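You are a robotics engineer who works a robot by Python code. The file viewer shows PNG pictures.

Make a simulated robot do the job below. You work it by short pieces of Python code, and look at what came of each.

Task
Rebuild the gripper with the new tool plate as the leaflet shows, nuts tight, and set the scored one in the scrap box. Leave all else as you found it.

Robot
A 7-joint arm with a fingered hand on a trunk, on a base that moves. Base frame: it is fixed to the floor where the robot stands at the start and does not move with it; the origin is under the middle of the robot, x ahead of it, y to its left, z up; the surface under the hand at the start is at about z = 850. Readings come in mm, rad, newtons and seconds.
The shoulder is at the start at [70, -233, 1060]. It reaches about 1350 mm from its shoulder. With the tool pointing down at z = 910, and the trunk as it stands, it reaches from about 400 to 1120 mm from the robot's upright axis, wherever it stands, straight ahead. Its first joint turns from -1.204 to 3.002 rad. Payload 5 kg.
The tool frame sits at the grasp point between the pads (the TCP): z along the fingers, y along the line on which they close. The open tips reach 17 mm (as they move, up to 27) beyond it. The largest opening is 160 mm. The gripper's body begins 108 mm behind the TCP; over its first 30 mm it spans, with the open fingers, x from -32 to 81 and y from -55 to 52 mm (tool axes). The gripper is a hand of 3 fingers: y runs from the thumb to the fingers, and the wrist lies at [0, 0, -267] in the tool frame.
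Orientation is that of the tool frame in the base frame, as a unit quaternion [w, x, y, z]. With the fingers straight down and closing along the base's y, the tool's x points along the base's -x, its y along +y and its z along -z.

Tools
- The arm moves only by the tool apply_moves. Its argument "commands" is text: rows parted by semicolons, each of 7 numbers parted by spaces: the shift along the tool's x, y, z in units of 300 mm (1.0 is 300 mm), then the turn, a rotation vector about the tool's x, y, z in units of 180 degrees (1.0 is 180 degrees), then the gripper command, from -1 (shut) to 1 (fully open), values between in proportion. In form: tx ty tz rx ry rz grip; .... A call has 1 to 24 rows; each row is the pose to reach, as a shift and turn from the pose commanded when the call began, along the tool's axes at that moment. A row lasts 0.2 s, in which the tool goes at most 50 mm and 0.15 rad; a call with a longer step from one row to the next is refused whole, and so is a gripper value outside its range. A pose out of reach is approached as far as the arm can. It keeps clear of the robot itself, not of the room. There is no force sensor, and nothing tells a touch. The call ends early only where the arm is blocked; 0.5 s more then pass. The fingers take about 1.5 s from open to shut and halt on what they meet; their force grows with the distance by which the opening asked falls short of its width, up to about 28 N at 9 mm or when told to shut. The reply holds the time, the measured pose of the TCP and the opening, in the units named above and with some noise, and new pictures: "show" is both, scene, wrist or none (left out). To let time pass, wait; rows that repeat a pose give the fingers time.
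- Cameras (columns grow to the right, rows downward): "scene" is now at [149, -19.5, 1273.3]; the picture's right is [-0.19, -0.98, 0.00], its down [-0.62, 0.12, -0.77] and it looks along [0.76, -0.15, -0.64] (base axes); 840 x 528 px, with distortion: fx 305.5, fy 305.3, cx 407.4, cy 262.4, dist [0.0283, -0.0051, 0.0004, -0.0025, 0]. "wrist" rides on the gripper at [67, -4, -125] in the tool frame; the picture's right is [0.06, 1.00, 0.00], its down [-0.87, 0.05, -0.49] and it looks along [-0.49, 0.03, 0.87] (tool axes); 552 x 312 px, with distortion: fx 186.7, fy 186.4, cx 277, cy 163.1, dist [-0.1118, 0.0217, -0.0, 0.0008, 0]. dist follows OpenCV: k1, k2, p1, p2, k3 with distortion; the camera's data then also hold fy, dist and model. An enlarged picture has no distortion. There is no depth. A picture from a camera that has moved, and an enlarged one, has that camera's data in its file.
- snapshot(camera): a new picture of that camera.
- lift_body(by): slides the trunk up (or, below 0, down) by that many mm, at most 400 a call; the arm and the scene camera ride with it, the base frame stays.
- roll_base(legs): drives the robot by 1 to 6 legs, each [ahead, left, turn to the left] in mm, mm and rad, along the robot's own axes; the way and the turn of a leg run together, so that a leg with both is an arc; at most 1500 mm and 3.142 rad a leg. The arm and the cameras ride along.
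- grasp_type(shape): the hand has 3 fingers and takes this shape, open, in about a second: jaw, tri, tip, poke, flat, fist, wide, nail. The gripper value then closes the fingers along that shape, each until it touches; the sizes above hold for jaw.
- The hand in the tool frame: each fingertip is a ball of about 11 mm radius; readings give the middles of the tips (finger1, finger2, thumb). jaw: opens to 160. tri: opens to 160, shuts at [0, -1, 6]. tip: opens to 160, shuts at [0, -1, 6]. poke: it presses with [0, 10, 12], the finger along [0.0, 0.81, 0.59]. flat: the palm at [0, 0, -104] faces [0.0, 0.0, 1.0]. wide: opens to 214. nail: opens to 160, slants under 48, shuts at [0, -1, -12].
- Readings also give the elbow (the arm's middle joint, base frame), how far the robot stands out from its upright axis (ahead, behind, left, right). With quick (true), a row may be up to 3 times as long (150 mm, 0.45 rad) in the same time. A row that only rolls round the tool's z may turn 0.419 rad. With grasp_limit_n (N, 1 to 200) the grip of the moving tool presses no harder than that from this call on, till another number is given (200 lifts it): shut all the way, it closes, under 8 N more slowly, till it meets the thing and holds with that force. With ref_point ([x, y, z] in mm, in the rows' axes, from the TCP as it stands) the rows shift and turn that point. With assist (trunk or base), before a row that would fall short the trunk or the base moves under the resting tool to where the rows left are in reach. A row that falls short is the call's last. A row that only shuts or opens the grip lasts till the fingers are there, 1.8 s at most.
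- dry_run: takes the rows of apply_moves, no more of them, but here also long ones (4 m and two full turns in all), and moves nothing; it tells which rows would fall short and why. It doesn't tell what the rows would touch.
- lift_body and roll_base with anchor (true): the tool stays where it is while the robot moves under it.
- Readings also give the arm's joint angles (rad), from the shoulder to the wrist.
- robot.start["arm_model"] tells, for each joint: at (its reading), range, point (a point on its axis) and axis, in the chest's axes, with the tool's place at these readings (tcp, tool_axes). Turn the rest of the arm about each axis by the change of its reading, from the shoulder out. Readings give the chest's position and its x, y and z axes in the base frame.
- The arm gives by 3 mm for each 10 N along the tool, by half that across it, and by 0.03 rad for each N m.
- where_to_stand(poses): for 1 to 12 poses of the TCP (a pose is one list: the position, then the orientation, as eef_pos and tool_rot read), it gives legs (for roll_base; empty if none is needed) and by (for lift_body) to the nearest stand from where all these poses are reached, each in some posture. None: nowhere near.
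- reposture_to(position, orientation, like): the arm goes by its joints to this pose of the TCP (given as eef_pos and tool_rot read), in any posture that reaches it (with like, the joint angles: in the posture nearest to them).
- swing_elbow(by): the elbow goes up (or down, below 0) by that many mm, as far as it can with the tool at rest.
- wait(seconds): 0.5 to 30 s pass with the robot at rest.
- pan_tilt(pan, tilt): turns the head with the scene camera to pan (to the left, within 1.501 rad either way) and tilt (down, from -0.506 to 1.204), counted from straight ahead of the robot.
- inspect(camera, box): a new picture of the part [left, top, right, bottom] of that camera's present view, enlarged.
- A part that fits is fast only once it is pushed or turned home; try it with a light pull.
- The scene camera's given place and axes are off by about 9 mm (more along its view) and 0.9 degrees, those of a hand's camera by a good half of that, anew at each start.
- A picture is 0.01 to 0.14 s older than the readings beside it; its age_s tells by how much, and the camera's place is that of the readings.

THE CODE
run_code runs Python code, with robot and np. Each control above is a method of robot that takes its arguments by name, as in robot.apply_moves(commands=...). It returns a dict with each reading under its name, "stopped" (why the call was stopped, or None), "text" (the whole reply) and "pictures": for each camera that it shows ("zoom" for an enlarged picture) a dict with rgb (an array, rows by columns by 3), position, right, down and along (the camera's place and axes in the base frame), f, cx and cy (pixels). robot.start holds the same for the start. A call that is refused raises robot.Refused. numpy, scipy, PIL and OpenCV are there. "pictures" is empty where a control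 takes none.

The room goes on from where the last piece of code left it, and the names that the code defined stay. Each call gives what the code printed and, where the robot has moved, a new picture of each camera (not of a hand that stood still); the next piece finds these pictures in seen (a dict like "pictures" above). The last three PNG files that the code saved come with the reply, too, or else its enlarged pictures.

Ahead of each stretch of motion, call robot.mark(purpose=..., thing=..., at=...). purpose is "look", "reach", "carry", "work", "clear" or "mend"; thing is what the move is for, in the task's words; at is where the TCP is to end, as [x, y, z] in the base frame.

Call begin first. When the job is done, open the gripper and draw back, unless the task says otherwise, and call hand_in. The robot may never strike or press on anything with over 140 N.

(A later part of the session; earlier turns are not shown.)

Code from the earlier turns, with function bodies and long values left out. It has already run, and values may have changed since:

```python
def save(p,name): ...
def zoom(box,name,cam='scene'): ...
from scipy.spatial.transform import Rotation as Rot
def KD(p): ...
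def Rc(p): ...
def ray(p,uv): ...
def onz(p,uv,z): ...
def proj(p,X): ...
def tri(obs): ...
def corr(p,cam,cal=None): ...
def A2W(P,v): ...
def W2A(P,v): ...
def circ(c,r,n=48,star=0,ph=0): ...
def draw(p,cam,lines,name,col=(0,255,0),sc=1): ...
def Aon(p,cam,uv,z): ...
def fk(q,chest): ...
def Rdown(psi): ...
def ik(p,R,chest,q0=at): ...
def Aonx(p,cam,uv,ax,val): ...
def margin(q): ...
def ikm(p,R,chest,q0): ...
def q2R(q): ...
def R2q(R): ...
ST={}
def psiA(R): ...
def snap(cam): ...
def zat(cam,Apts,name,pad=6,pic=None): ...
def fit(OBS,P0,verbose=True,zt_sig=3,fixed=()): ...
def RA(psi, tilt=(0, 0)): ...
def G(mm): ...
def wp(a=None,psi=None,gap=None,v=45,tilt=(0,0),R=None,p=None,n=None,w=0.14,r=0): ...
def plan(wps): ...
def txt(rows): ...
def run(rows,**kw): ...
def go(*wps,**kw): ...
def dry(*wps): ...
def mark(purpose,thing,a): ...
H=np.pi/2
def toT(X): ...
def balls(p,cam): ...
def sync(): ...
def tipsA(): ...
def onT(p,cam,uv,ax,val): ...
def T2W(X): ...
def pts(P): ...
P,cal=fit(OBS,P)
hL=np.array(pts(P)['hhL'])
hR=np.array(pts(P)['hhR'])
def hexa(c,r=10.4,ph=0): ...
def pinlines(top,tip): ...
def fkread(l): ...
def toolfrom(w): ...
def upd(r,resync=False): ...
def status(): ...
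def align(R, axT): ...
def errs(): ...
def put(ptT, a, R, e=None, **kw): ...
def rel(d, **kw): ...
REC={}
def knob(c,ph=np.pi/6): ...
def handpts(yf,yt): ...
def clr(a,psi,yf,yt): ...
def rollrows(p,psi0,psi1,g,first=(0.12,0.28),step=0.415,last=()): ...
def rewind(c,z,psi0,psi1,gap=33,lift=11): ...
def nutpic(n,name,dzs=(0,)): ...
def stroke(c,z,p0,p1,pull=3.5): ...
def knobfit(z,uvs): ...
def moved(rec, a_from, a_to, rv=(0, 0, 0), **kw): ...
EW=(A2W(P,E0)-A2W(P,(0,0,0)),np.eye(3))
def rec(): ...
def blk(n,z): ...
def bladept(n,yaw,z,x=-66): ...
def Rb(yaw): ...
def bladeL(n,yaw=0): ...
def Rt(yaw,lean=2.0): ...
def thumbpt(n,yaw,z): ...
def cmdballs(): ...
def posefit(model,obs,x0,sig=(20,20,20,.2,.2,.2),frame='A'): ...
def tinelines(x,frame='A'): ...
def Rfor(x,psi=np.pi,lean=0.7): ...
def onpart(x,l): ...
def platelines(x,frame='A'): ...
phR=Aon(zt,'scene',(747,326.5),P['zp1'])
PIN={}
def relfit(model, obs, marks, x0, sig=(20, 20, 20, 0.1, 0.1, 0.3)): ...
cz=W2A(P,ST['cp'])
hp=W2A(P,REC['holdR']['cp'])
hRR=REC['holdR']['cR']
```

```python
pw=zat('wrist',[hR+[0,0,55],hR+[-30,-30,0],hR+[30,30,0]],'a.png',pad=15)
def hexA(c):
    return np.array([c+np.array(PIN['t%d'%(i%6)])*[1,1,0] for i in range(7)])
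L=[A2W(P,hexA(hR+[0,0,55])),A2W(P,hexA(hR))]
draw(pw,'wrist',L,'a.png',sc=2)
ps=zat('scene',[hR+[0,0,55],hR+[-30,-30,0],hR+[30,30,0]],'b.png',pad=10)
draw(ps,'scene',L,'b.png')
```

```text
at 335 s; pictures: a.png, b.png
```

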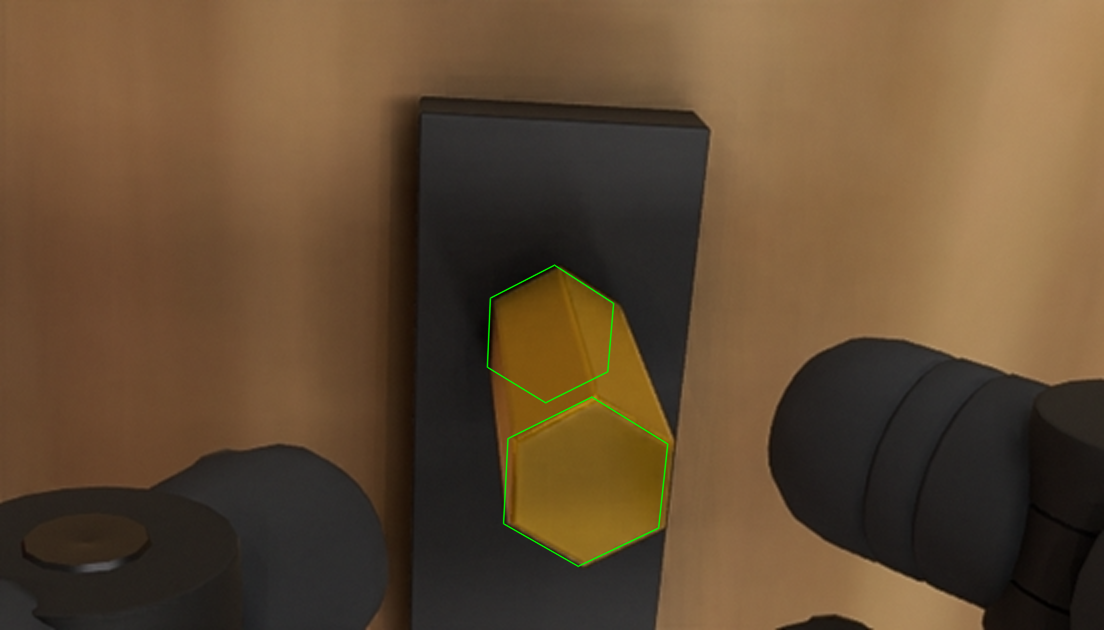

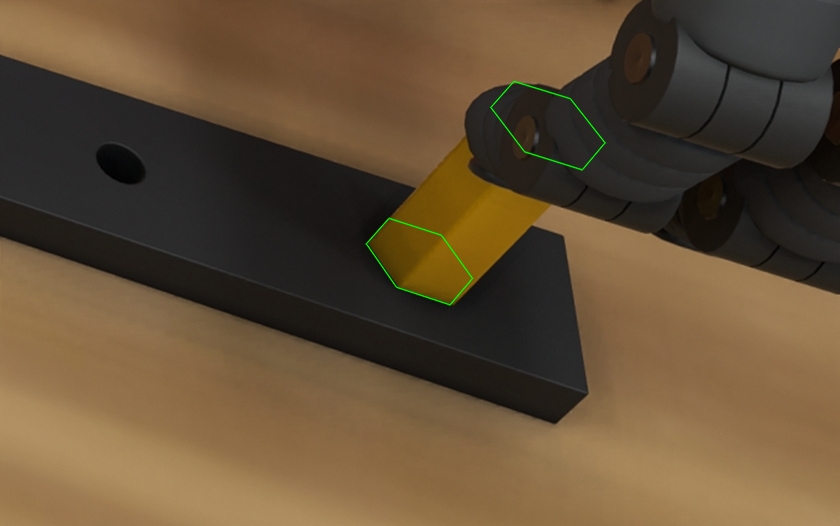

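```python
go(wp(hp+[0,0,8],v=25),wp(hp+[0,0,-1.5],n=2),wp(gap=0,n=1),wp(n=1))
mark('carry','right pin',[5,-122,977])
go(wp(hp+[0,0,14],v=8),wp(hp+[0,0,50],v=25))
top=np.array((-1.8,5.8,-21.5)); tip=np.array((-1.9,1.5,43.5))
ps=zat('scene',W2A(P,T2W([top,tip,tip+[30,30,40],tip+[-30,-30,40]])),'b.png',pad=10)
draw(ps,'scene',pinlines(top,tip),'b.png')
pw=zat('wrist',W2A(P,T2W([top,tip,tip+[30,30,40],tip+[-30,-30,40]])),'a.png',pad=15)
draw(pw,'wrist',pinlines(top,tip),'a.png',sc=2)
```

```text
t 337.6 A [  -5.63 -507.8   896.01] psi 1.570 err [0.36 2.22 2.97] rerr [ 0.2 -3.8 -5. ] gap 4.9 tips [[15.0, 15.0, 5.2], [-14.9, 10.4, 6.0], [0.7, -14.5, 5.7]] 
   q [2.196, 1.038, -2.309, 2.274, -1.264, 0.175, -0.199] stop None
t 339.5 A [  -6.66 -509.73  946.8 ] psi 1.571 err [-0.67  0.29  2.26] rerr [ 1.8 -5.  -4.5] gap 4.9 tips [[15.0, 15.0, 5.2], [-14.7, 8.5, 6.2], [0.3, -12.9, 4.2]] 
   q [2.288, 1.045, -2.283, 2.283, -1.325, 0.269, -0.201] stop None
at 340 s; pictures: scene, wrist, b.png, a.png
```

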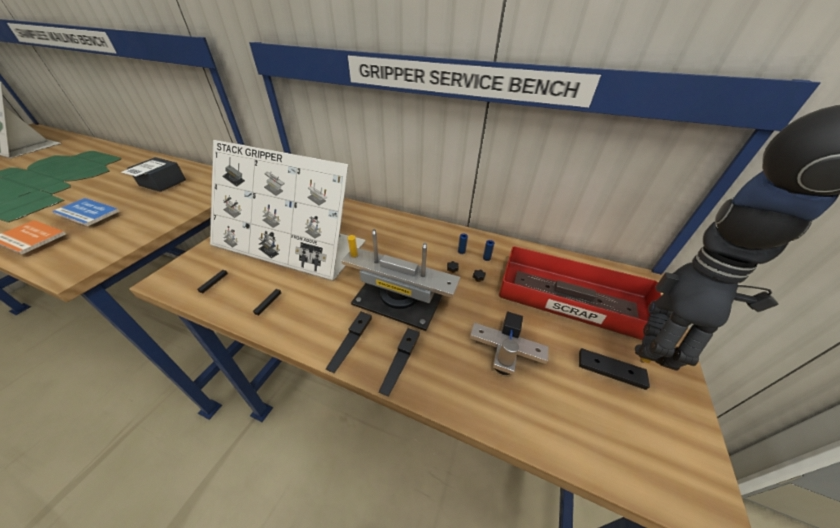

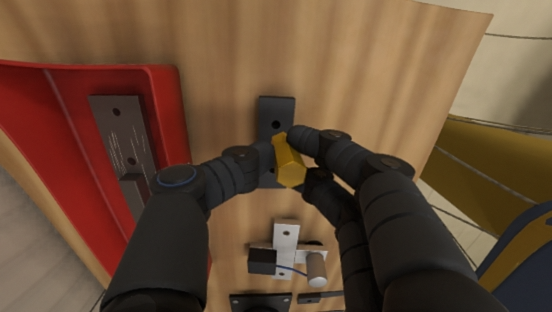

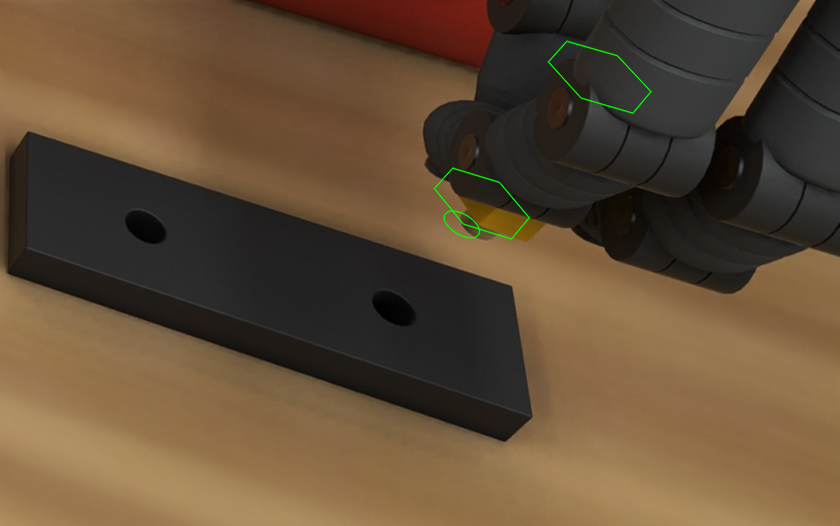

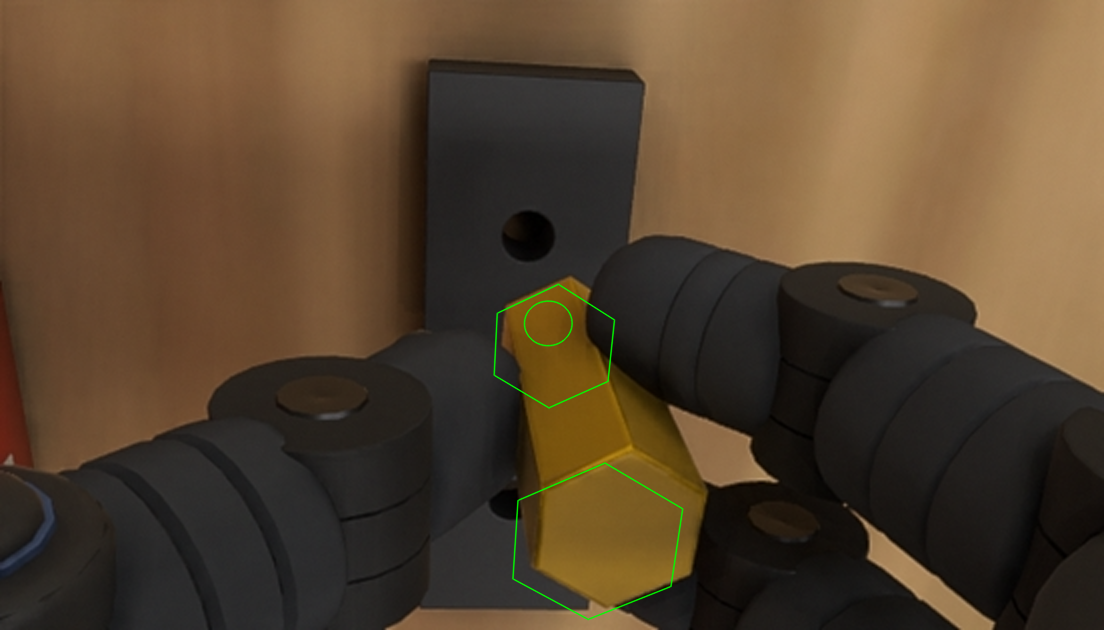

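```python
h2=lambda d:{k:((u+.5)/2-.5,(v+.5)/2-.5) for k,(u,v) in d.items()}
o=h2(dict(t4=(631,447),t3=(707,490),t2=(692,573),t1=(609,608),t0=(537,567),t5=(548,483),b4=(571,277),b5=(506,305)))
x=posefit(PIN,[(pw,'wrist',o)],np.r_[W2A(P,T2W(tip)),0,0,0],sig=(5,5,1.5,.1,.1,.3))
Q=Rot.from_rotvec(x[3:]); tip=toT(A2W(P,x[:3])); top=toT(A2W(P,x[:3]+Q.apply([0,0,65]))); print(top,tip)
draw(ps,'scene',pinlines(top,tip),'b.png')
Rp=align(RA(H),tip-top)
w1=put(tip,phR+[0,0,16],Rp,EW); a1=W2A(P,w1['p']); print(a1)
dry(wp([-5,-470,1010],v=40,r=30),wp(a1+[0,-40,30],R=w1['R'],v=50,r=25),wp(p=w1['p'],v=20))
```

```text
pos [ -11.91 -509.41  904.3 ] deg [ 0.69 -1.47 -2.06] sd [0.4  0.42 0.91] [0.38 0.4  0.84] maxres 1.6
[  0.56   8.34 -21.98] [-0.57  2.55 42.75]
[   8.83 -121.26 1001.92]
12 rows
every row is in reach
fingertips at the last pose, as now bent (base frame): [[459.0, -8.0, 999.0], [472.0, 20.0, 998.0], [490.0, 0.0, 998.0]]
at 340 s; pictures: scene, wrist, b.png
```

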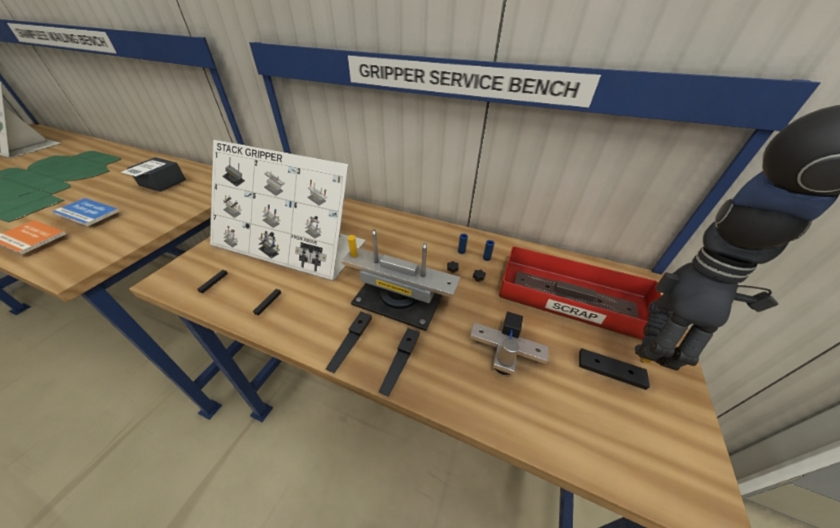

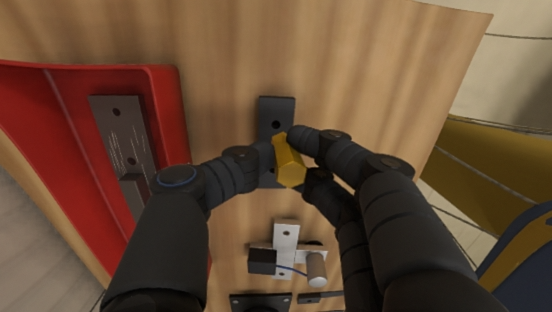

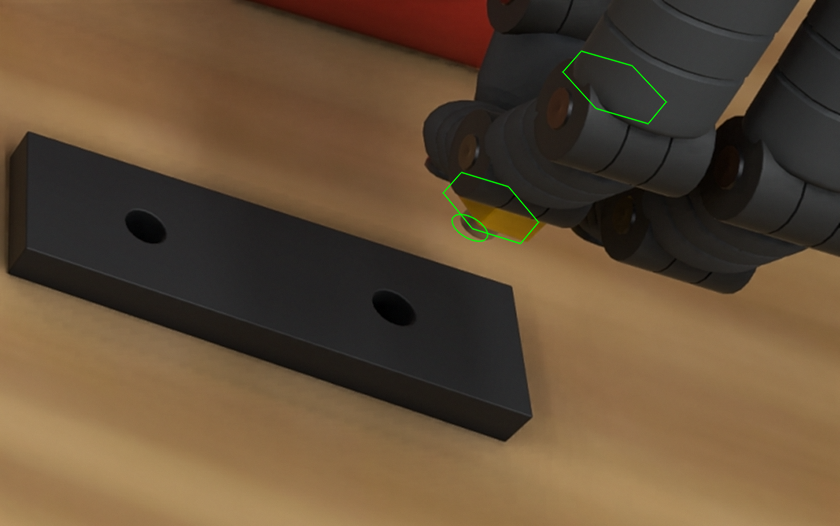

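```python
go(wp([-5,-470,1015],v=40,r=30),wp(a1+[0,-40,30],R=w1['R'],v=50,r=25),wp(p=w1['p'],v=20))
ps=zat('scene',[phR+[20,20,0],phR+[-20,-20,0],phR+[0,0,55]],'b.png',pad=8)
draw(ps,'scene',pinlines(top,tip)+[A2W(P,circ(phR,4.4))],'c.png')
pw=zat('wrist',[phR+[20,20,0],phR+[-20,-20,0],phR+[0,10,85]],'a.png',pad=12)
draw(pw,'wrist',pinlines(top,tip)+[A2W(P,circ(phR,4.4))],'a.png',sc=2)
```

```text
t 342.6 A [   8.69 -119.58 1003.27] psi 1.571 err [-0.15  1.68  1.34] rerr [ 1.4 -1.5  0.6] gap 4.9 tips [[15.0, 15.0, 5.2], [-14.7, 8.5, 6.2], [0.3, -12.9, 4.2]] 
   q [2.115, 0.342, -1.99, 1.955, -1.171, 0.478, 0.248] stop None
at 343 s; pictures: scene, wrist, b.png, c.png, a.png
```

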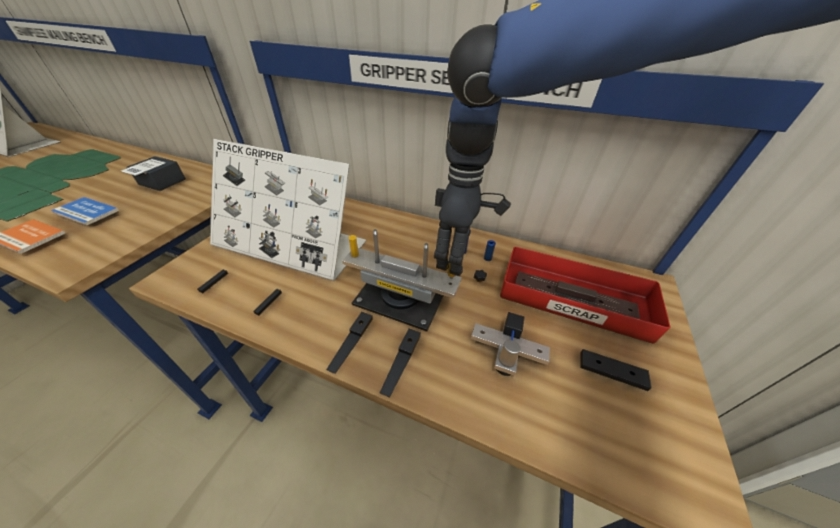

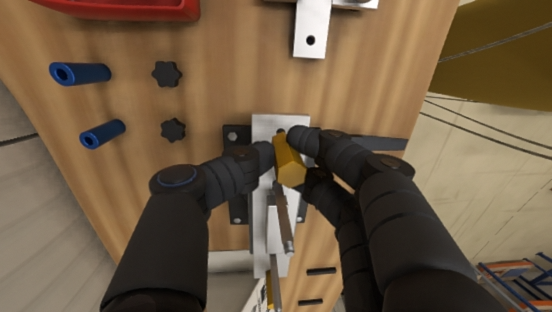

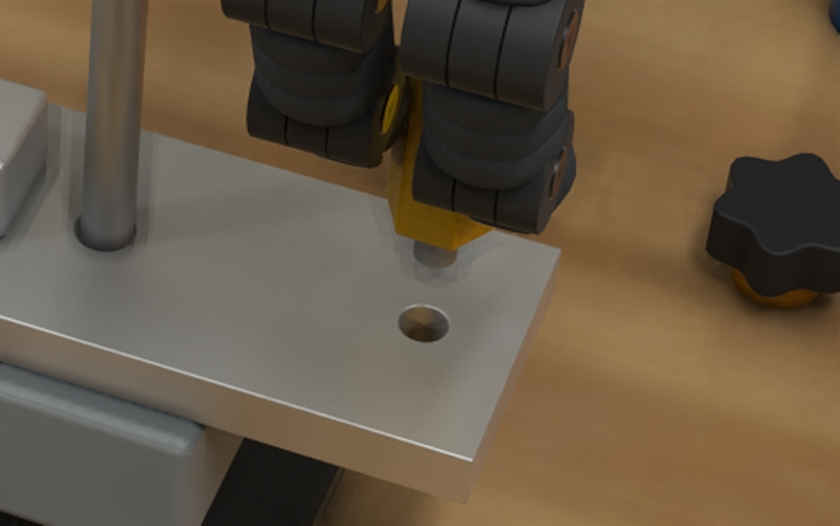

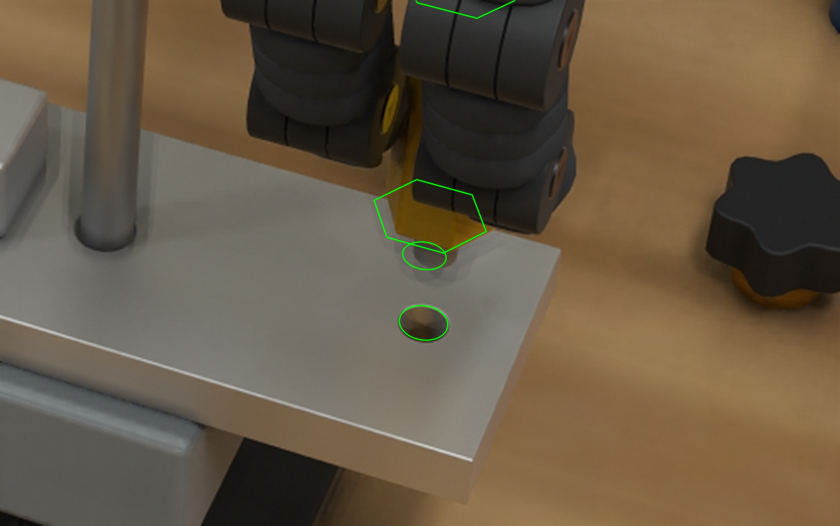

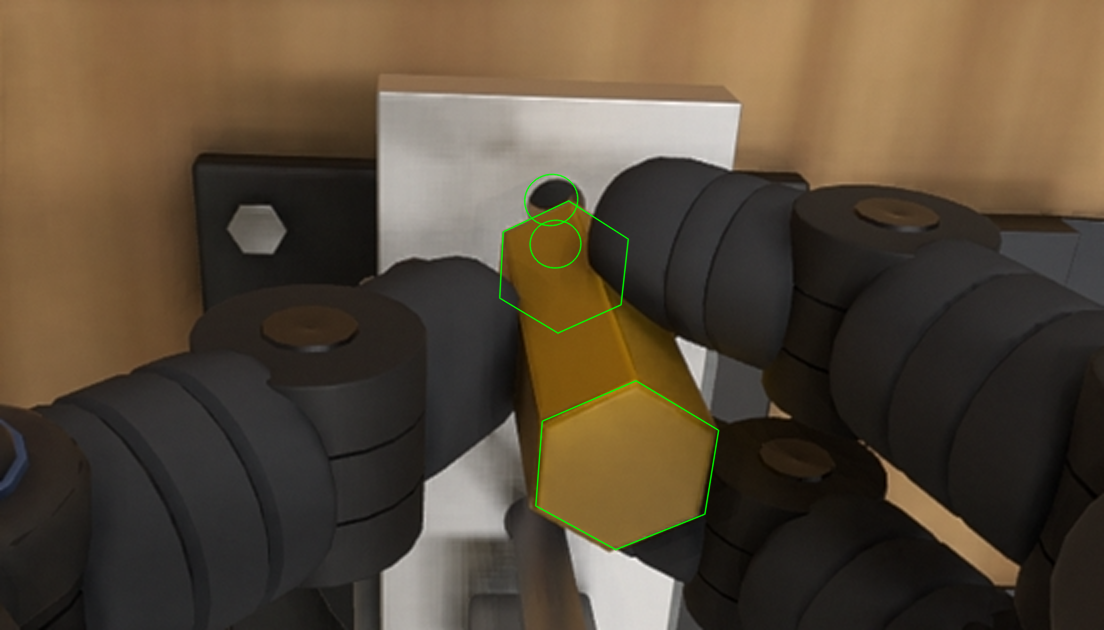

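```python
ow=h2(dict(t4=(634,382),t3=(716,431),t2=(702,514),t1=(611,551),t0=(533,505),t5=(543,420),b4=(569,202),b5=(503,234)))
os_=dict(b2=(397,234),b3=(452,250),tip=(435.5,253))
x=relfit(PIN,[(pw,'wrist',ow),(ps,'scene',os_)],[(pw,'wrist',phR,h2(dict(h=(555,205)))['h']),(ps,'scene',phR,(424,323))],np.r_[phR+[0,0,16],0,0,0])
print(x[:3]-phR)
```

```text
pos [   3.35 -121.18  961.93] deg [ 0.14  0.08 -1.66] sd [0.32 0.19 0.34] cam [ 0.47 -1.21  0.03  0.07  0.22  0.08] maxres 2.2
[ 1.86  0.25 16.77]
at 343 s; pictures: none, as the robot has not moved
```

```python
go(rel([-1.7,-0.2,-8],n=2),rel([-1.7,-0.2,-15.5],n=2))
ps=zat('scene',[phR+[20,20,0],phR+[-20,-20,0],phR+[0,0,35]],'b.png',pad=6)
```

```text
t 343.7 A [   6.45 -122.1   988.55] psi 1.571 err [-0.68 -0.64  2.13] rerr [ 2.5 -0.8  0.6] gap 4.9 tips [[15.0, 15.0, 5.2], [-14.7, 8.5, 6.2], [0.3, -12.9, 4.2]] 
   q [2.096, 0.342, -1.995, 1.962, -1.162, 0.454, 0.255] stop None
at 344 s; pictures: scene, wrist, b.png
```

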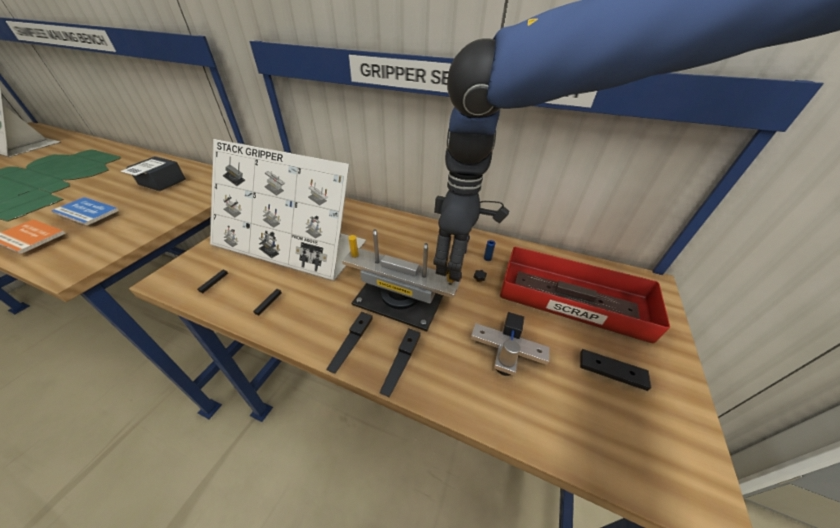

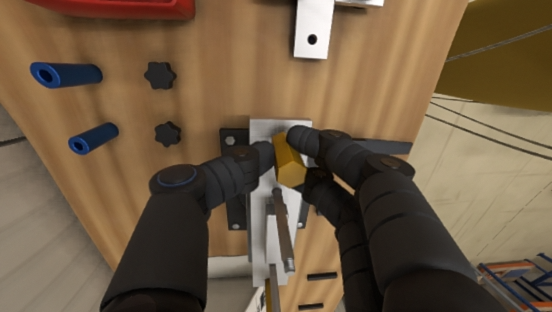

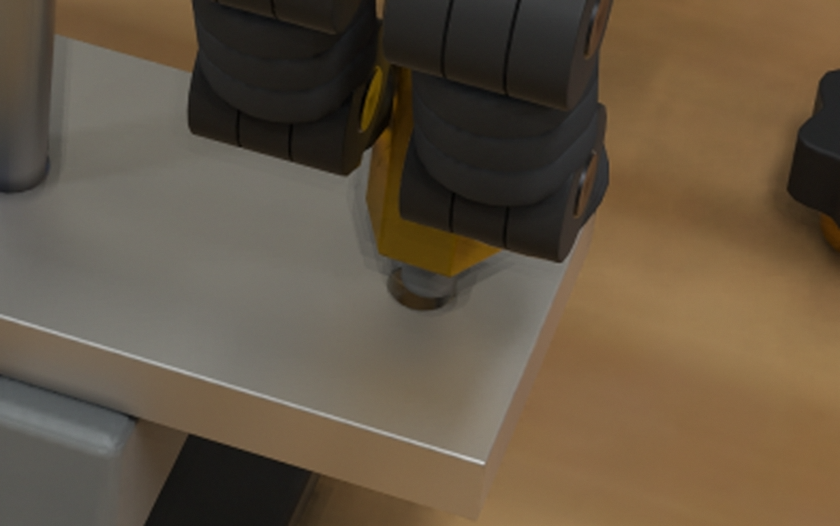

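```python
ps=zat('scene',[phR+[8,8,0],phR+[-8,-8,0],phR+[0,0,14]],'b.png',pad=3)
draw(ps,'scene',[A2W(P,circ(phR,4.5)),A2W(P,circ(phR+[0,0,1.3],3.9)),A2W(P,hexA(phR+[0,0,11.3]))],'c.png')
pw=zat('wrist',[phR+[20,30,0],phR+[-30,-30,0],phR+[0,10,65]],'a.png',pad=8)
draw(pw,'wrist',[A2W(P,circ(phR,4.5)),A2W(P,hexA(phR+[0,0,11.3])),A2W(P,hexA(phR+[0,0,66.3])),A2W(P,[[30,-100,945.2],[30,-140,945.2],[-30,-140,945.2],[-30,-100,945.2]])],'a.png',sc=2)
```

```text
at 344 s; pictures: b.png, c.png, a.png
```

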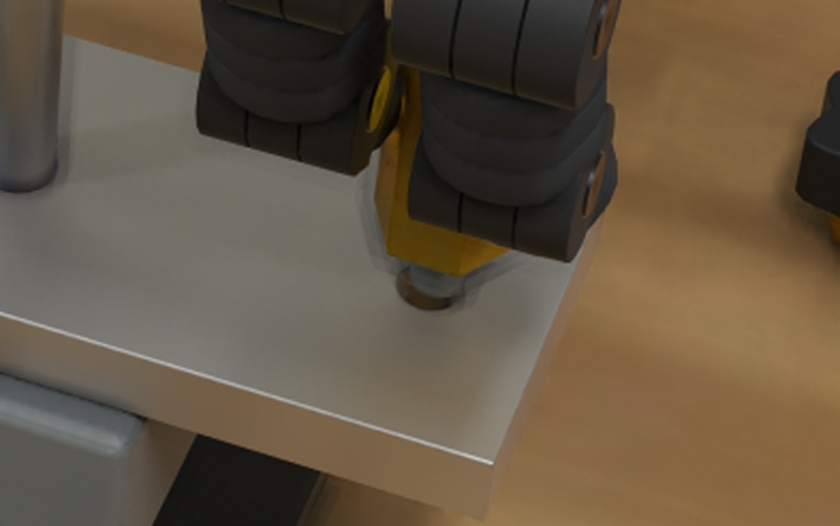

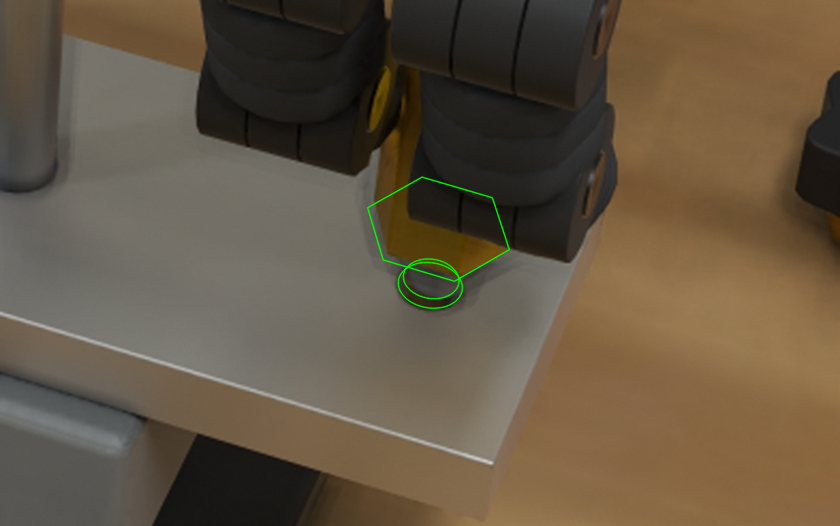

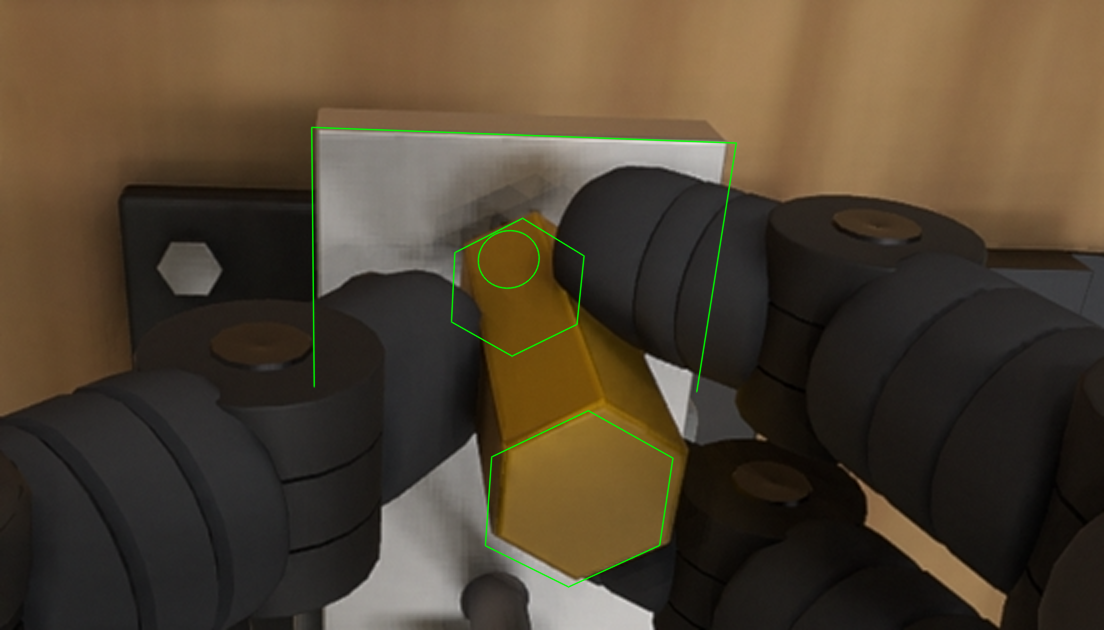

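```python
hh=Aon(ps,'scene',(430,286),945.2); c1=Aon(ps,'scene',(493,463),945.2); print(hh,c1)
print(Aon(pw,'wrist',h2(dict(h=(727,143)))['h'],945.2),Aon(pw,'wrist',h2(dict(h=(317,130)))['h'],945.2))
ow=h2(dict(t4=(603,402),t3=(685,450),t2=(670,541),t1=(579,580),t0=(497,534),t5=(505,445),b4=(535,211),b5=(465,246)))
os_=dict(b2=(388,256),b3=(459,276),b1=(376,203))
x=relfit(PIN,[(pw,'wrist',ow),(ps,'scene',os_)],[(pw,'wrist',c1,h2(dict(h=(727,143)))['h']),(ps,'scene',hh,(430,286))],np.r_[phR+[0,0,1.3],0,0,0])
print(x[:3]-hh)
```

```text
[   1.22 -121.54  945.2 ] [ -27.48 -139.47  945.2 ]
[ -28.72 -139.89  945.2 ] [  29.22 -139.59  945.2 ]
pos [   1.51 -122.27  947.36] deg [ 0.13  0.25 -1.32] sd [0.29 0.16 0.29] cam [ 1.38 -0.04  0.38 -0.01  0.01  0.01] maxres 1.6
[ 0.29 -0.73  2.16]
at 344 s; pictures: none, as the robot has not moved
```

```python
mark('work','right pin',[7,-121,973])
c0=W2A(P,ST['cp'])+[-0.3,0.8,0]
go(wp(c0,n=1),wp(c0+[0,0,-6.5],n=3))
e=W2A(P,ST['p'])-W2A(P,ST['cp'])
if e[2]<3.8:
    go(wp(c0+[0,0,-15],n=3),wp(n=1))
ps=zat('scene',[phR+[20,20,0],phR+[-20,-20,0],phR+[0,0,35]],'b.png',pad=6)
```

```text
t 344.9 A [   6.36 -121.5   981.1 ] psi 1.571 err [-0.47 -0.84  1.18] rerr [ 2.1 -2.1  0.5] gap 5.0 tips [[15.0, 15.0, 5.2], [-14.7, 8.5, 6.2], [0.3, -12.9, 4.2]] 
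   q [2.093, 0.339, -2.005, 1.963, -1.148, 0.445, 0.258] stop None
t 345.8 A [   6.77 -120.73  975.99] psi 1.571 err [-0.06 -0.06  4.56] rerr [ 3.3 -1.8  0.8] gap 5.3 tips [[15.0, 15.0, 5.2], [-14.7, 8.5, 6.2], [0.3, -12.9, 4.2]] 
   q [2.084, 0.337, -2.009, 1.962, -1.147, 0.435, 0.258] stop None
at 346 s; pictures: scene, wrist, b.png
```

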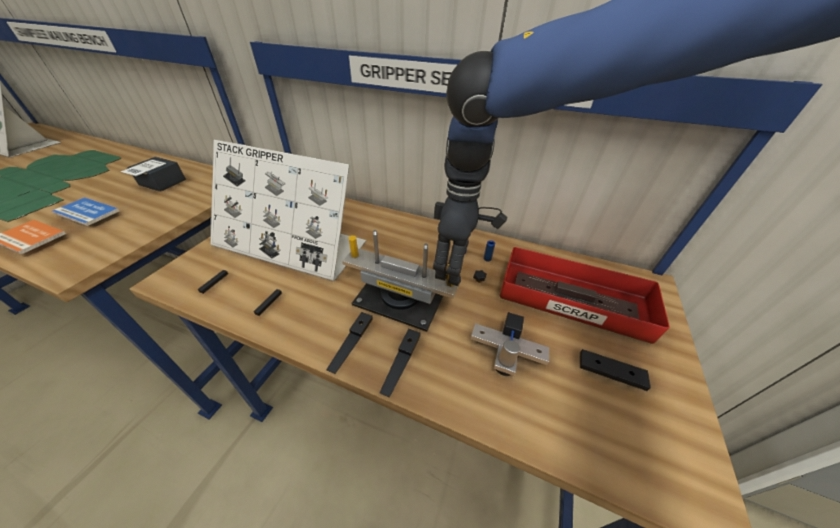

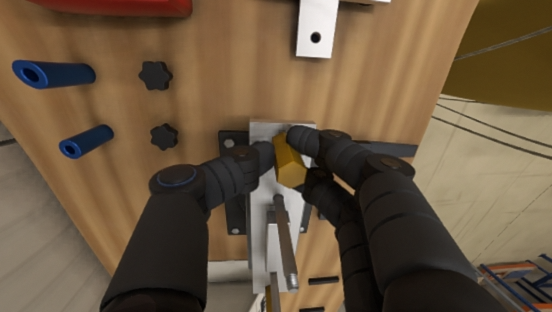

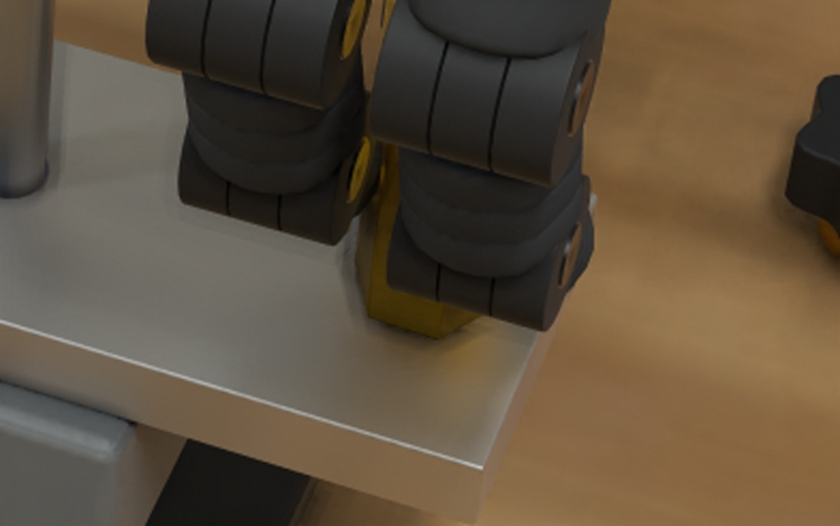

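```python
box=[335,225,475,305]
go(wp(c0+[0,0,-18],n=1),wp(n=1))
zoom(box,'a.png','scene')
go(wp(c0+[0,0,-9],n=2),wp(n=1))
ps=zat('scene',[phR+[20,20,0],phR+[-20,-20,0],phR+[0,0,35]],'b.png',pad=6)
zoom(box,'c.png','scene')
```

```text
t 346.3 A [   6.95 -120.37  975.59] psi 1.571 err [0.12 0.29 7.16] rerr [ 3.4 -2.   0.3] gap 5.7 tips [[15.0, 15.0, 5.2], [-14.7, 8.5, 6.2], [0.0, -11.8, 4.0]] 
   q [2.082, 0.335, -2.009, 1.96, -1.147, 0.435, 0.257] stop None
t 347.1 A [   5.77 -118.99  979.59] psi 1.570 err [-1.06  1.67  2.16] rerr [ 1.8 -2.   0.2] gap 5.6 tips [[15.3, 14.1, 6.5], [-14.7, 8.5, 6.2], [0.0, -11.8, 4.0]] 
   q [2.087, 0.339, -2.004, 1.963, -1.152, 0.44, 0.258] stop None
at 347 s; pictures: scene, wrist, a.png, b.png, c.png
```

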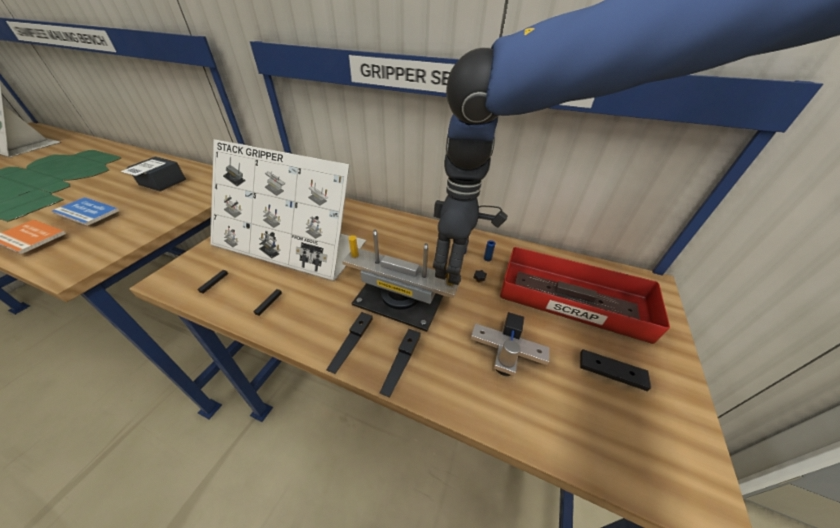

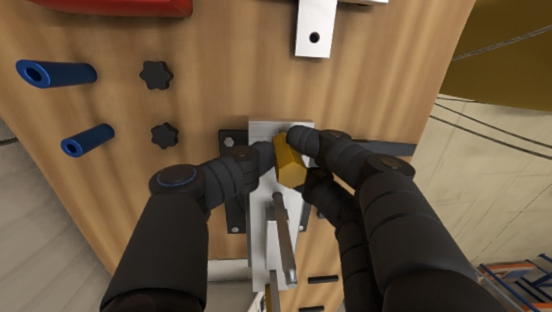

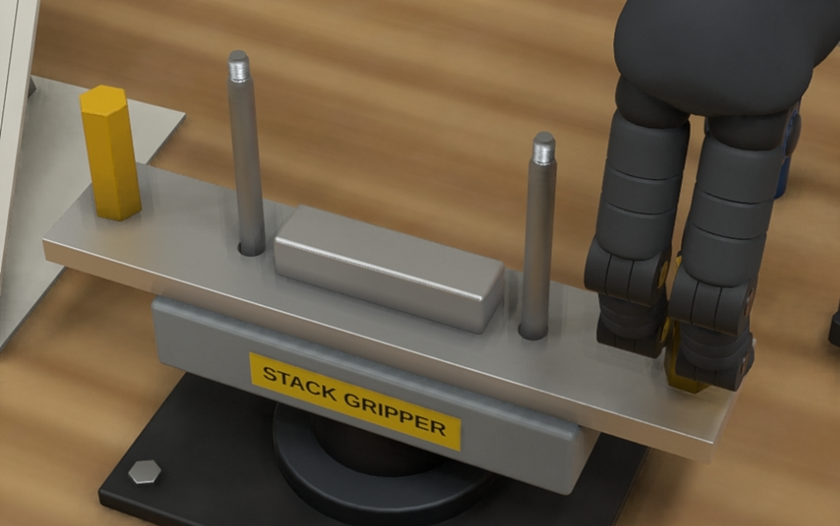

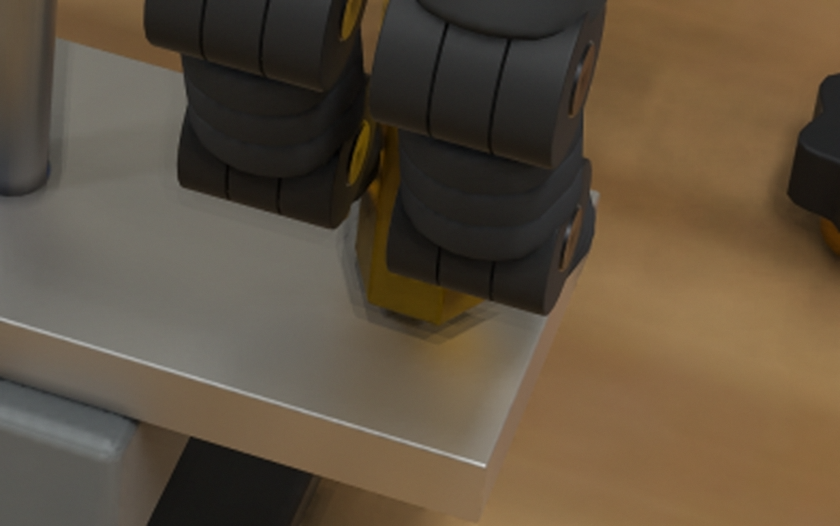

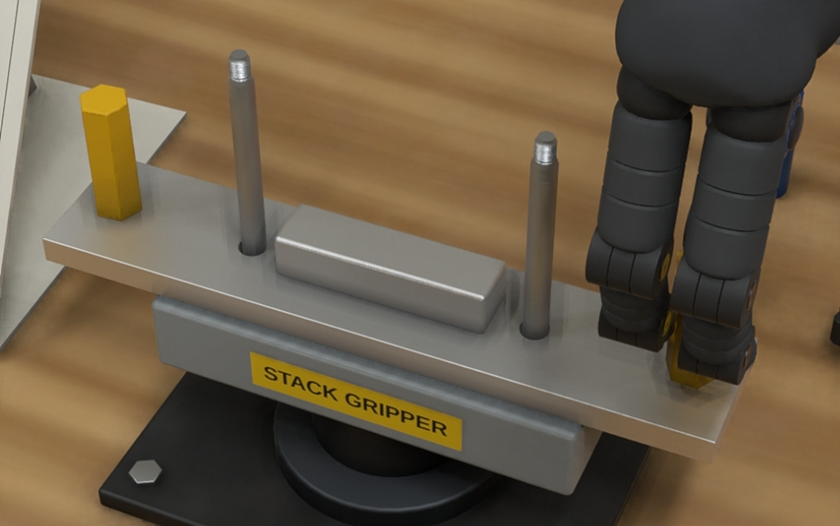

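```python
go(wp(c0+[0,0,-1],n=2),wp(c0+[0,0,-12],n=3),wp(c0+[0,0,-20.5],n=3),wp(n=1))
zoom(box,'a.png','scene')
ps=zat('scene',[phR+[20,20,0],phR+[-20,-20,0],phR+[0,0,35]],'b.png',pad=6)
```

```text
t 349.2 A [   7.13 -121.42  974.71] psi 1.571 err [ 0.3  -0.76  8.79] rerr [ 4.1 -3.4  1.1] gap 6.0 tips [[15.4, 15.2, 4.6], [-14.4, 9.9, 4.8], [0.0, -11.8, 4.0]] 
   q [2.075, 0.339, -2.002, 1.96, -1.154, 0.431, 0.255] stop None
at 349 s; pictures: scene, wrist, a.png, b.png
```

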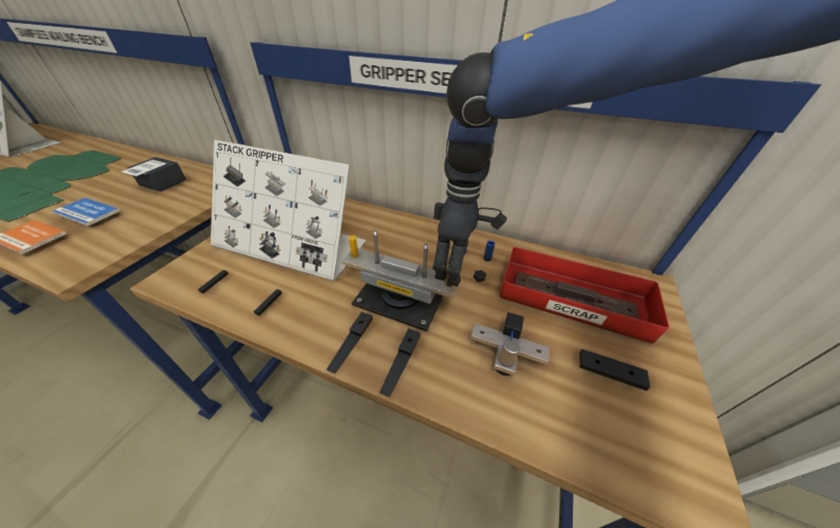

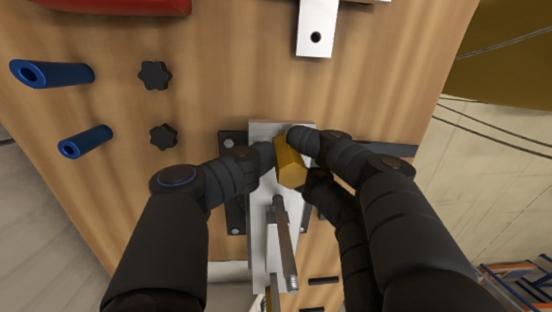

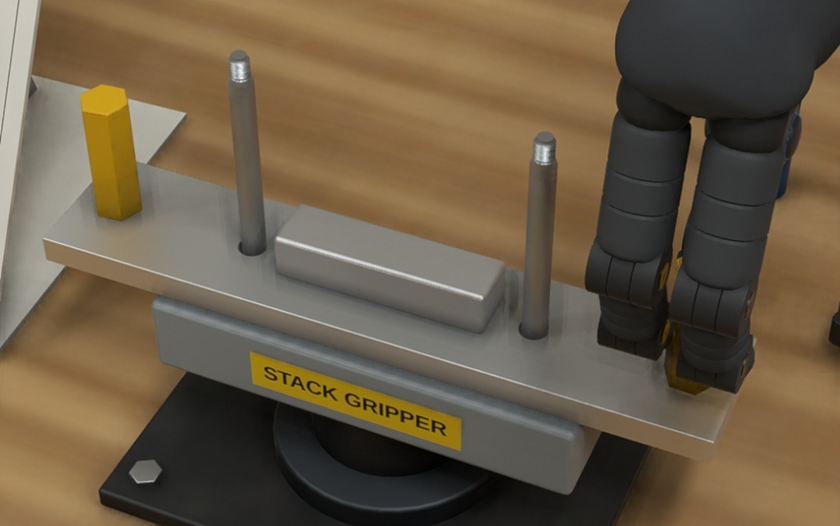

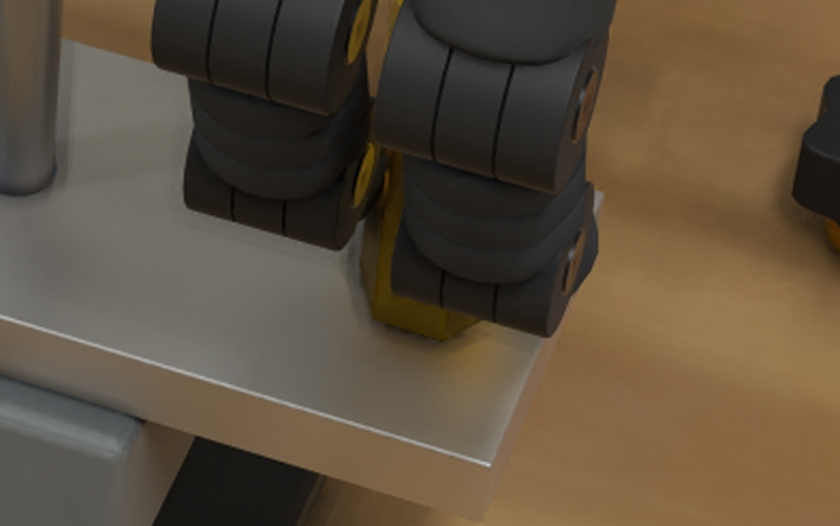

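```python
bx=[425,262,469,298]
go(wp(c0+[0,0,-23.5],n=1),wp(n=1))
zoom(box,'a.png','scene'); z0=zoom(bx,'b.png','scene')
go(wp(c0+[0,0,-11.5],n=3),wp(n=1))
z1=zoom(bx,'c.png','scene')
```

```text
t 349.7 A [   6.37 -120.09  974.55] psi 1.571 err [-0.47  0.57 11.63] rerr [ 4.1 -1.   0.4] gap 6.8 tips [[15.4, 15.2, 4.6], [-14.4, 9.9, 4.8], [1.3, -11.6, 3.3]] 
   q [2.073, 0.339, -2.004, 1.957, -1.154, 0.433, 0.251] stop None
t 350.8 A [   6.69 -118.9   976.67] psi 1.569 err [-0.14  1.76  1.75] rerr [ 1.5 -1.6 -0.9] gap 6.6 tips [[14.7, 14.8, 5.8], [-14.4, 9.9, 4.8], [1.3, -11.6, 3.3]] 
   q [2.086, 0.335, -2.007, 1.962, -1.148, 0.438, 0.258] stop None
at 351 s; pictures: scene, wrist, a.png, b.png, c.png
```

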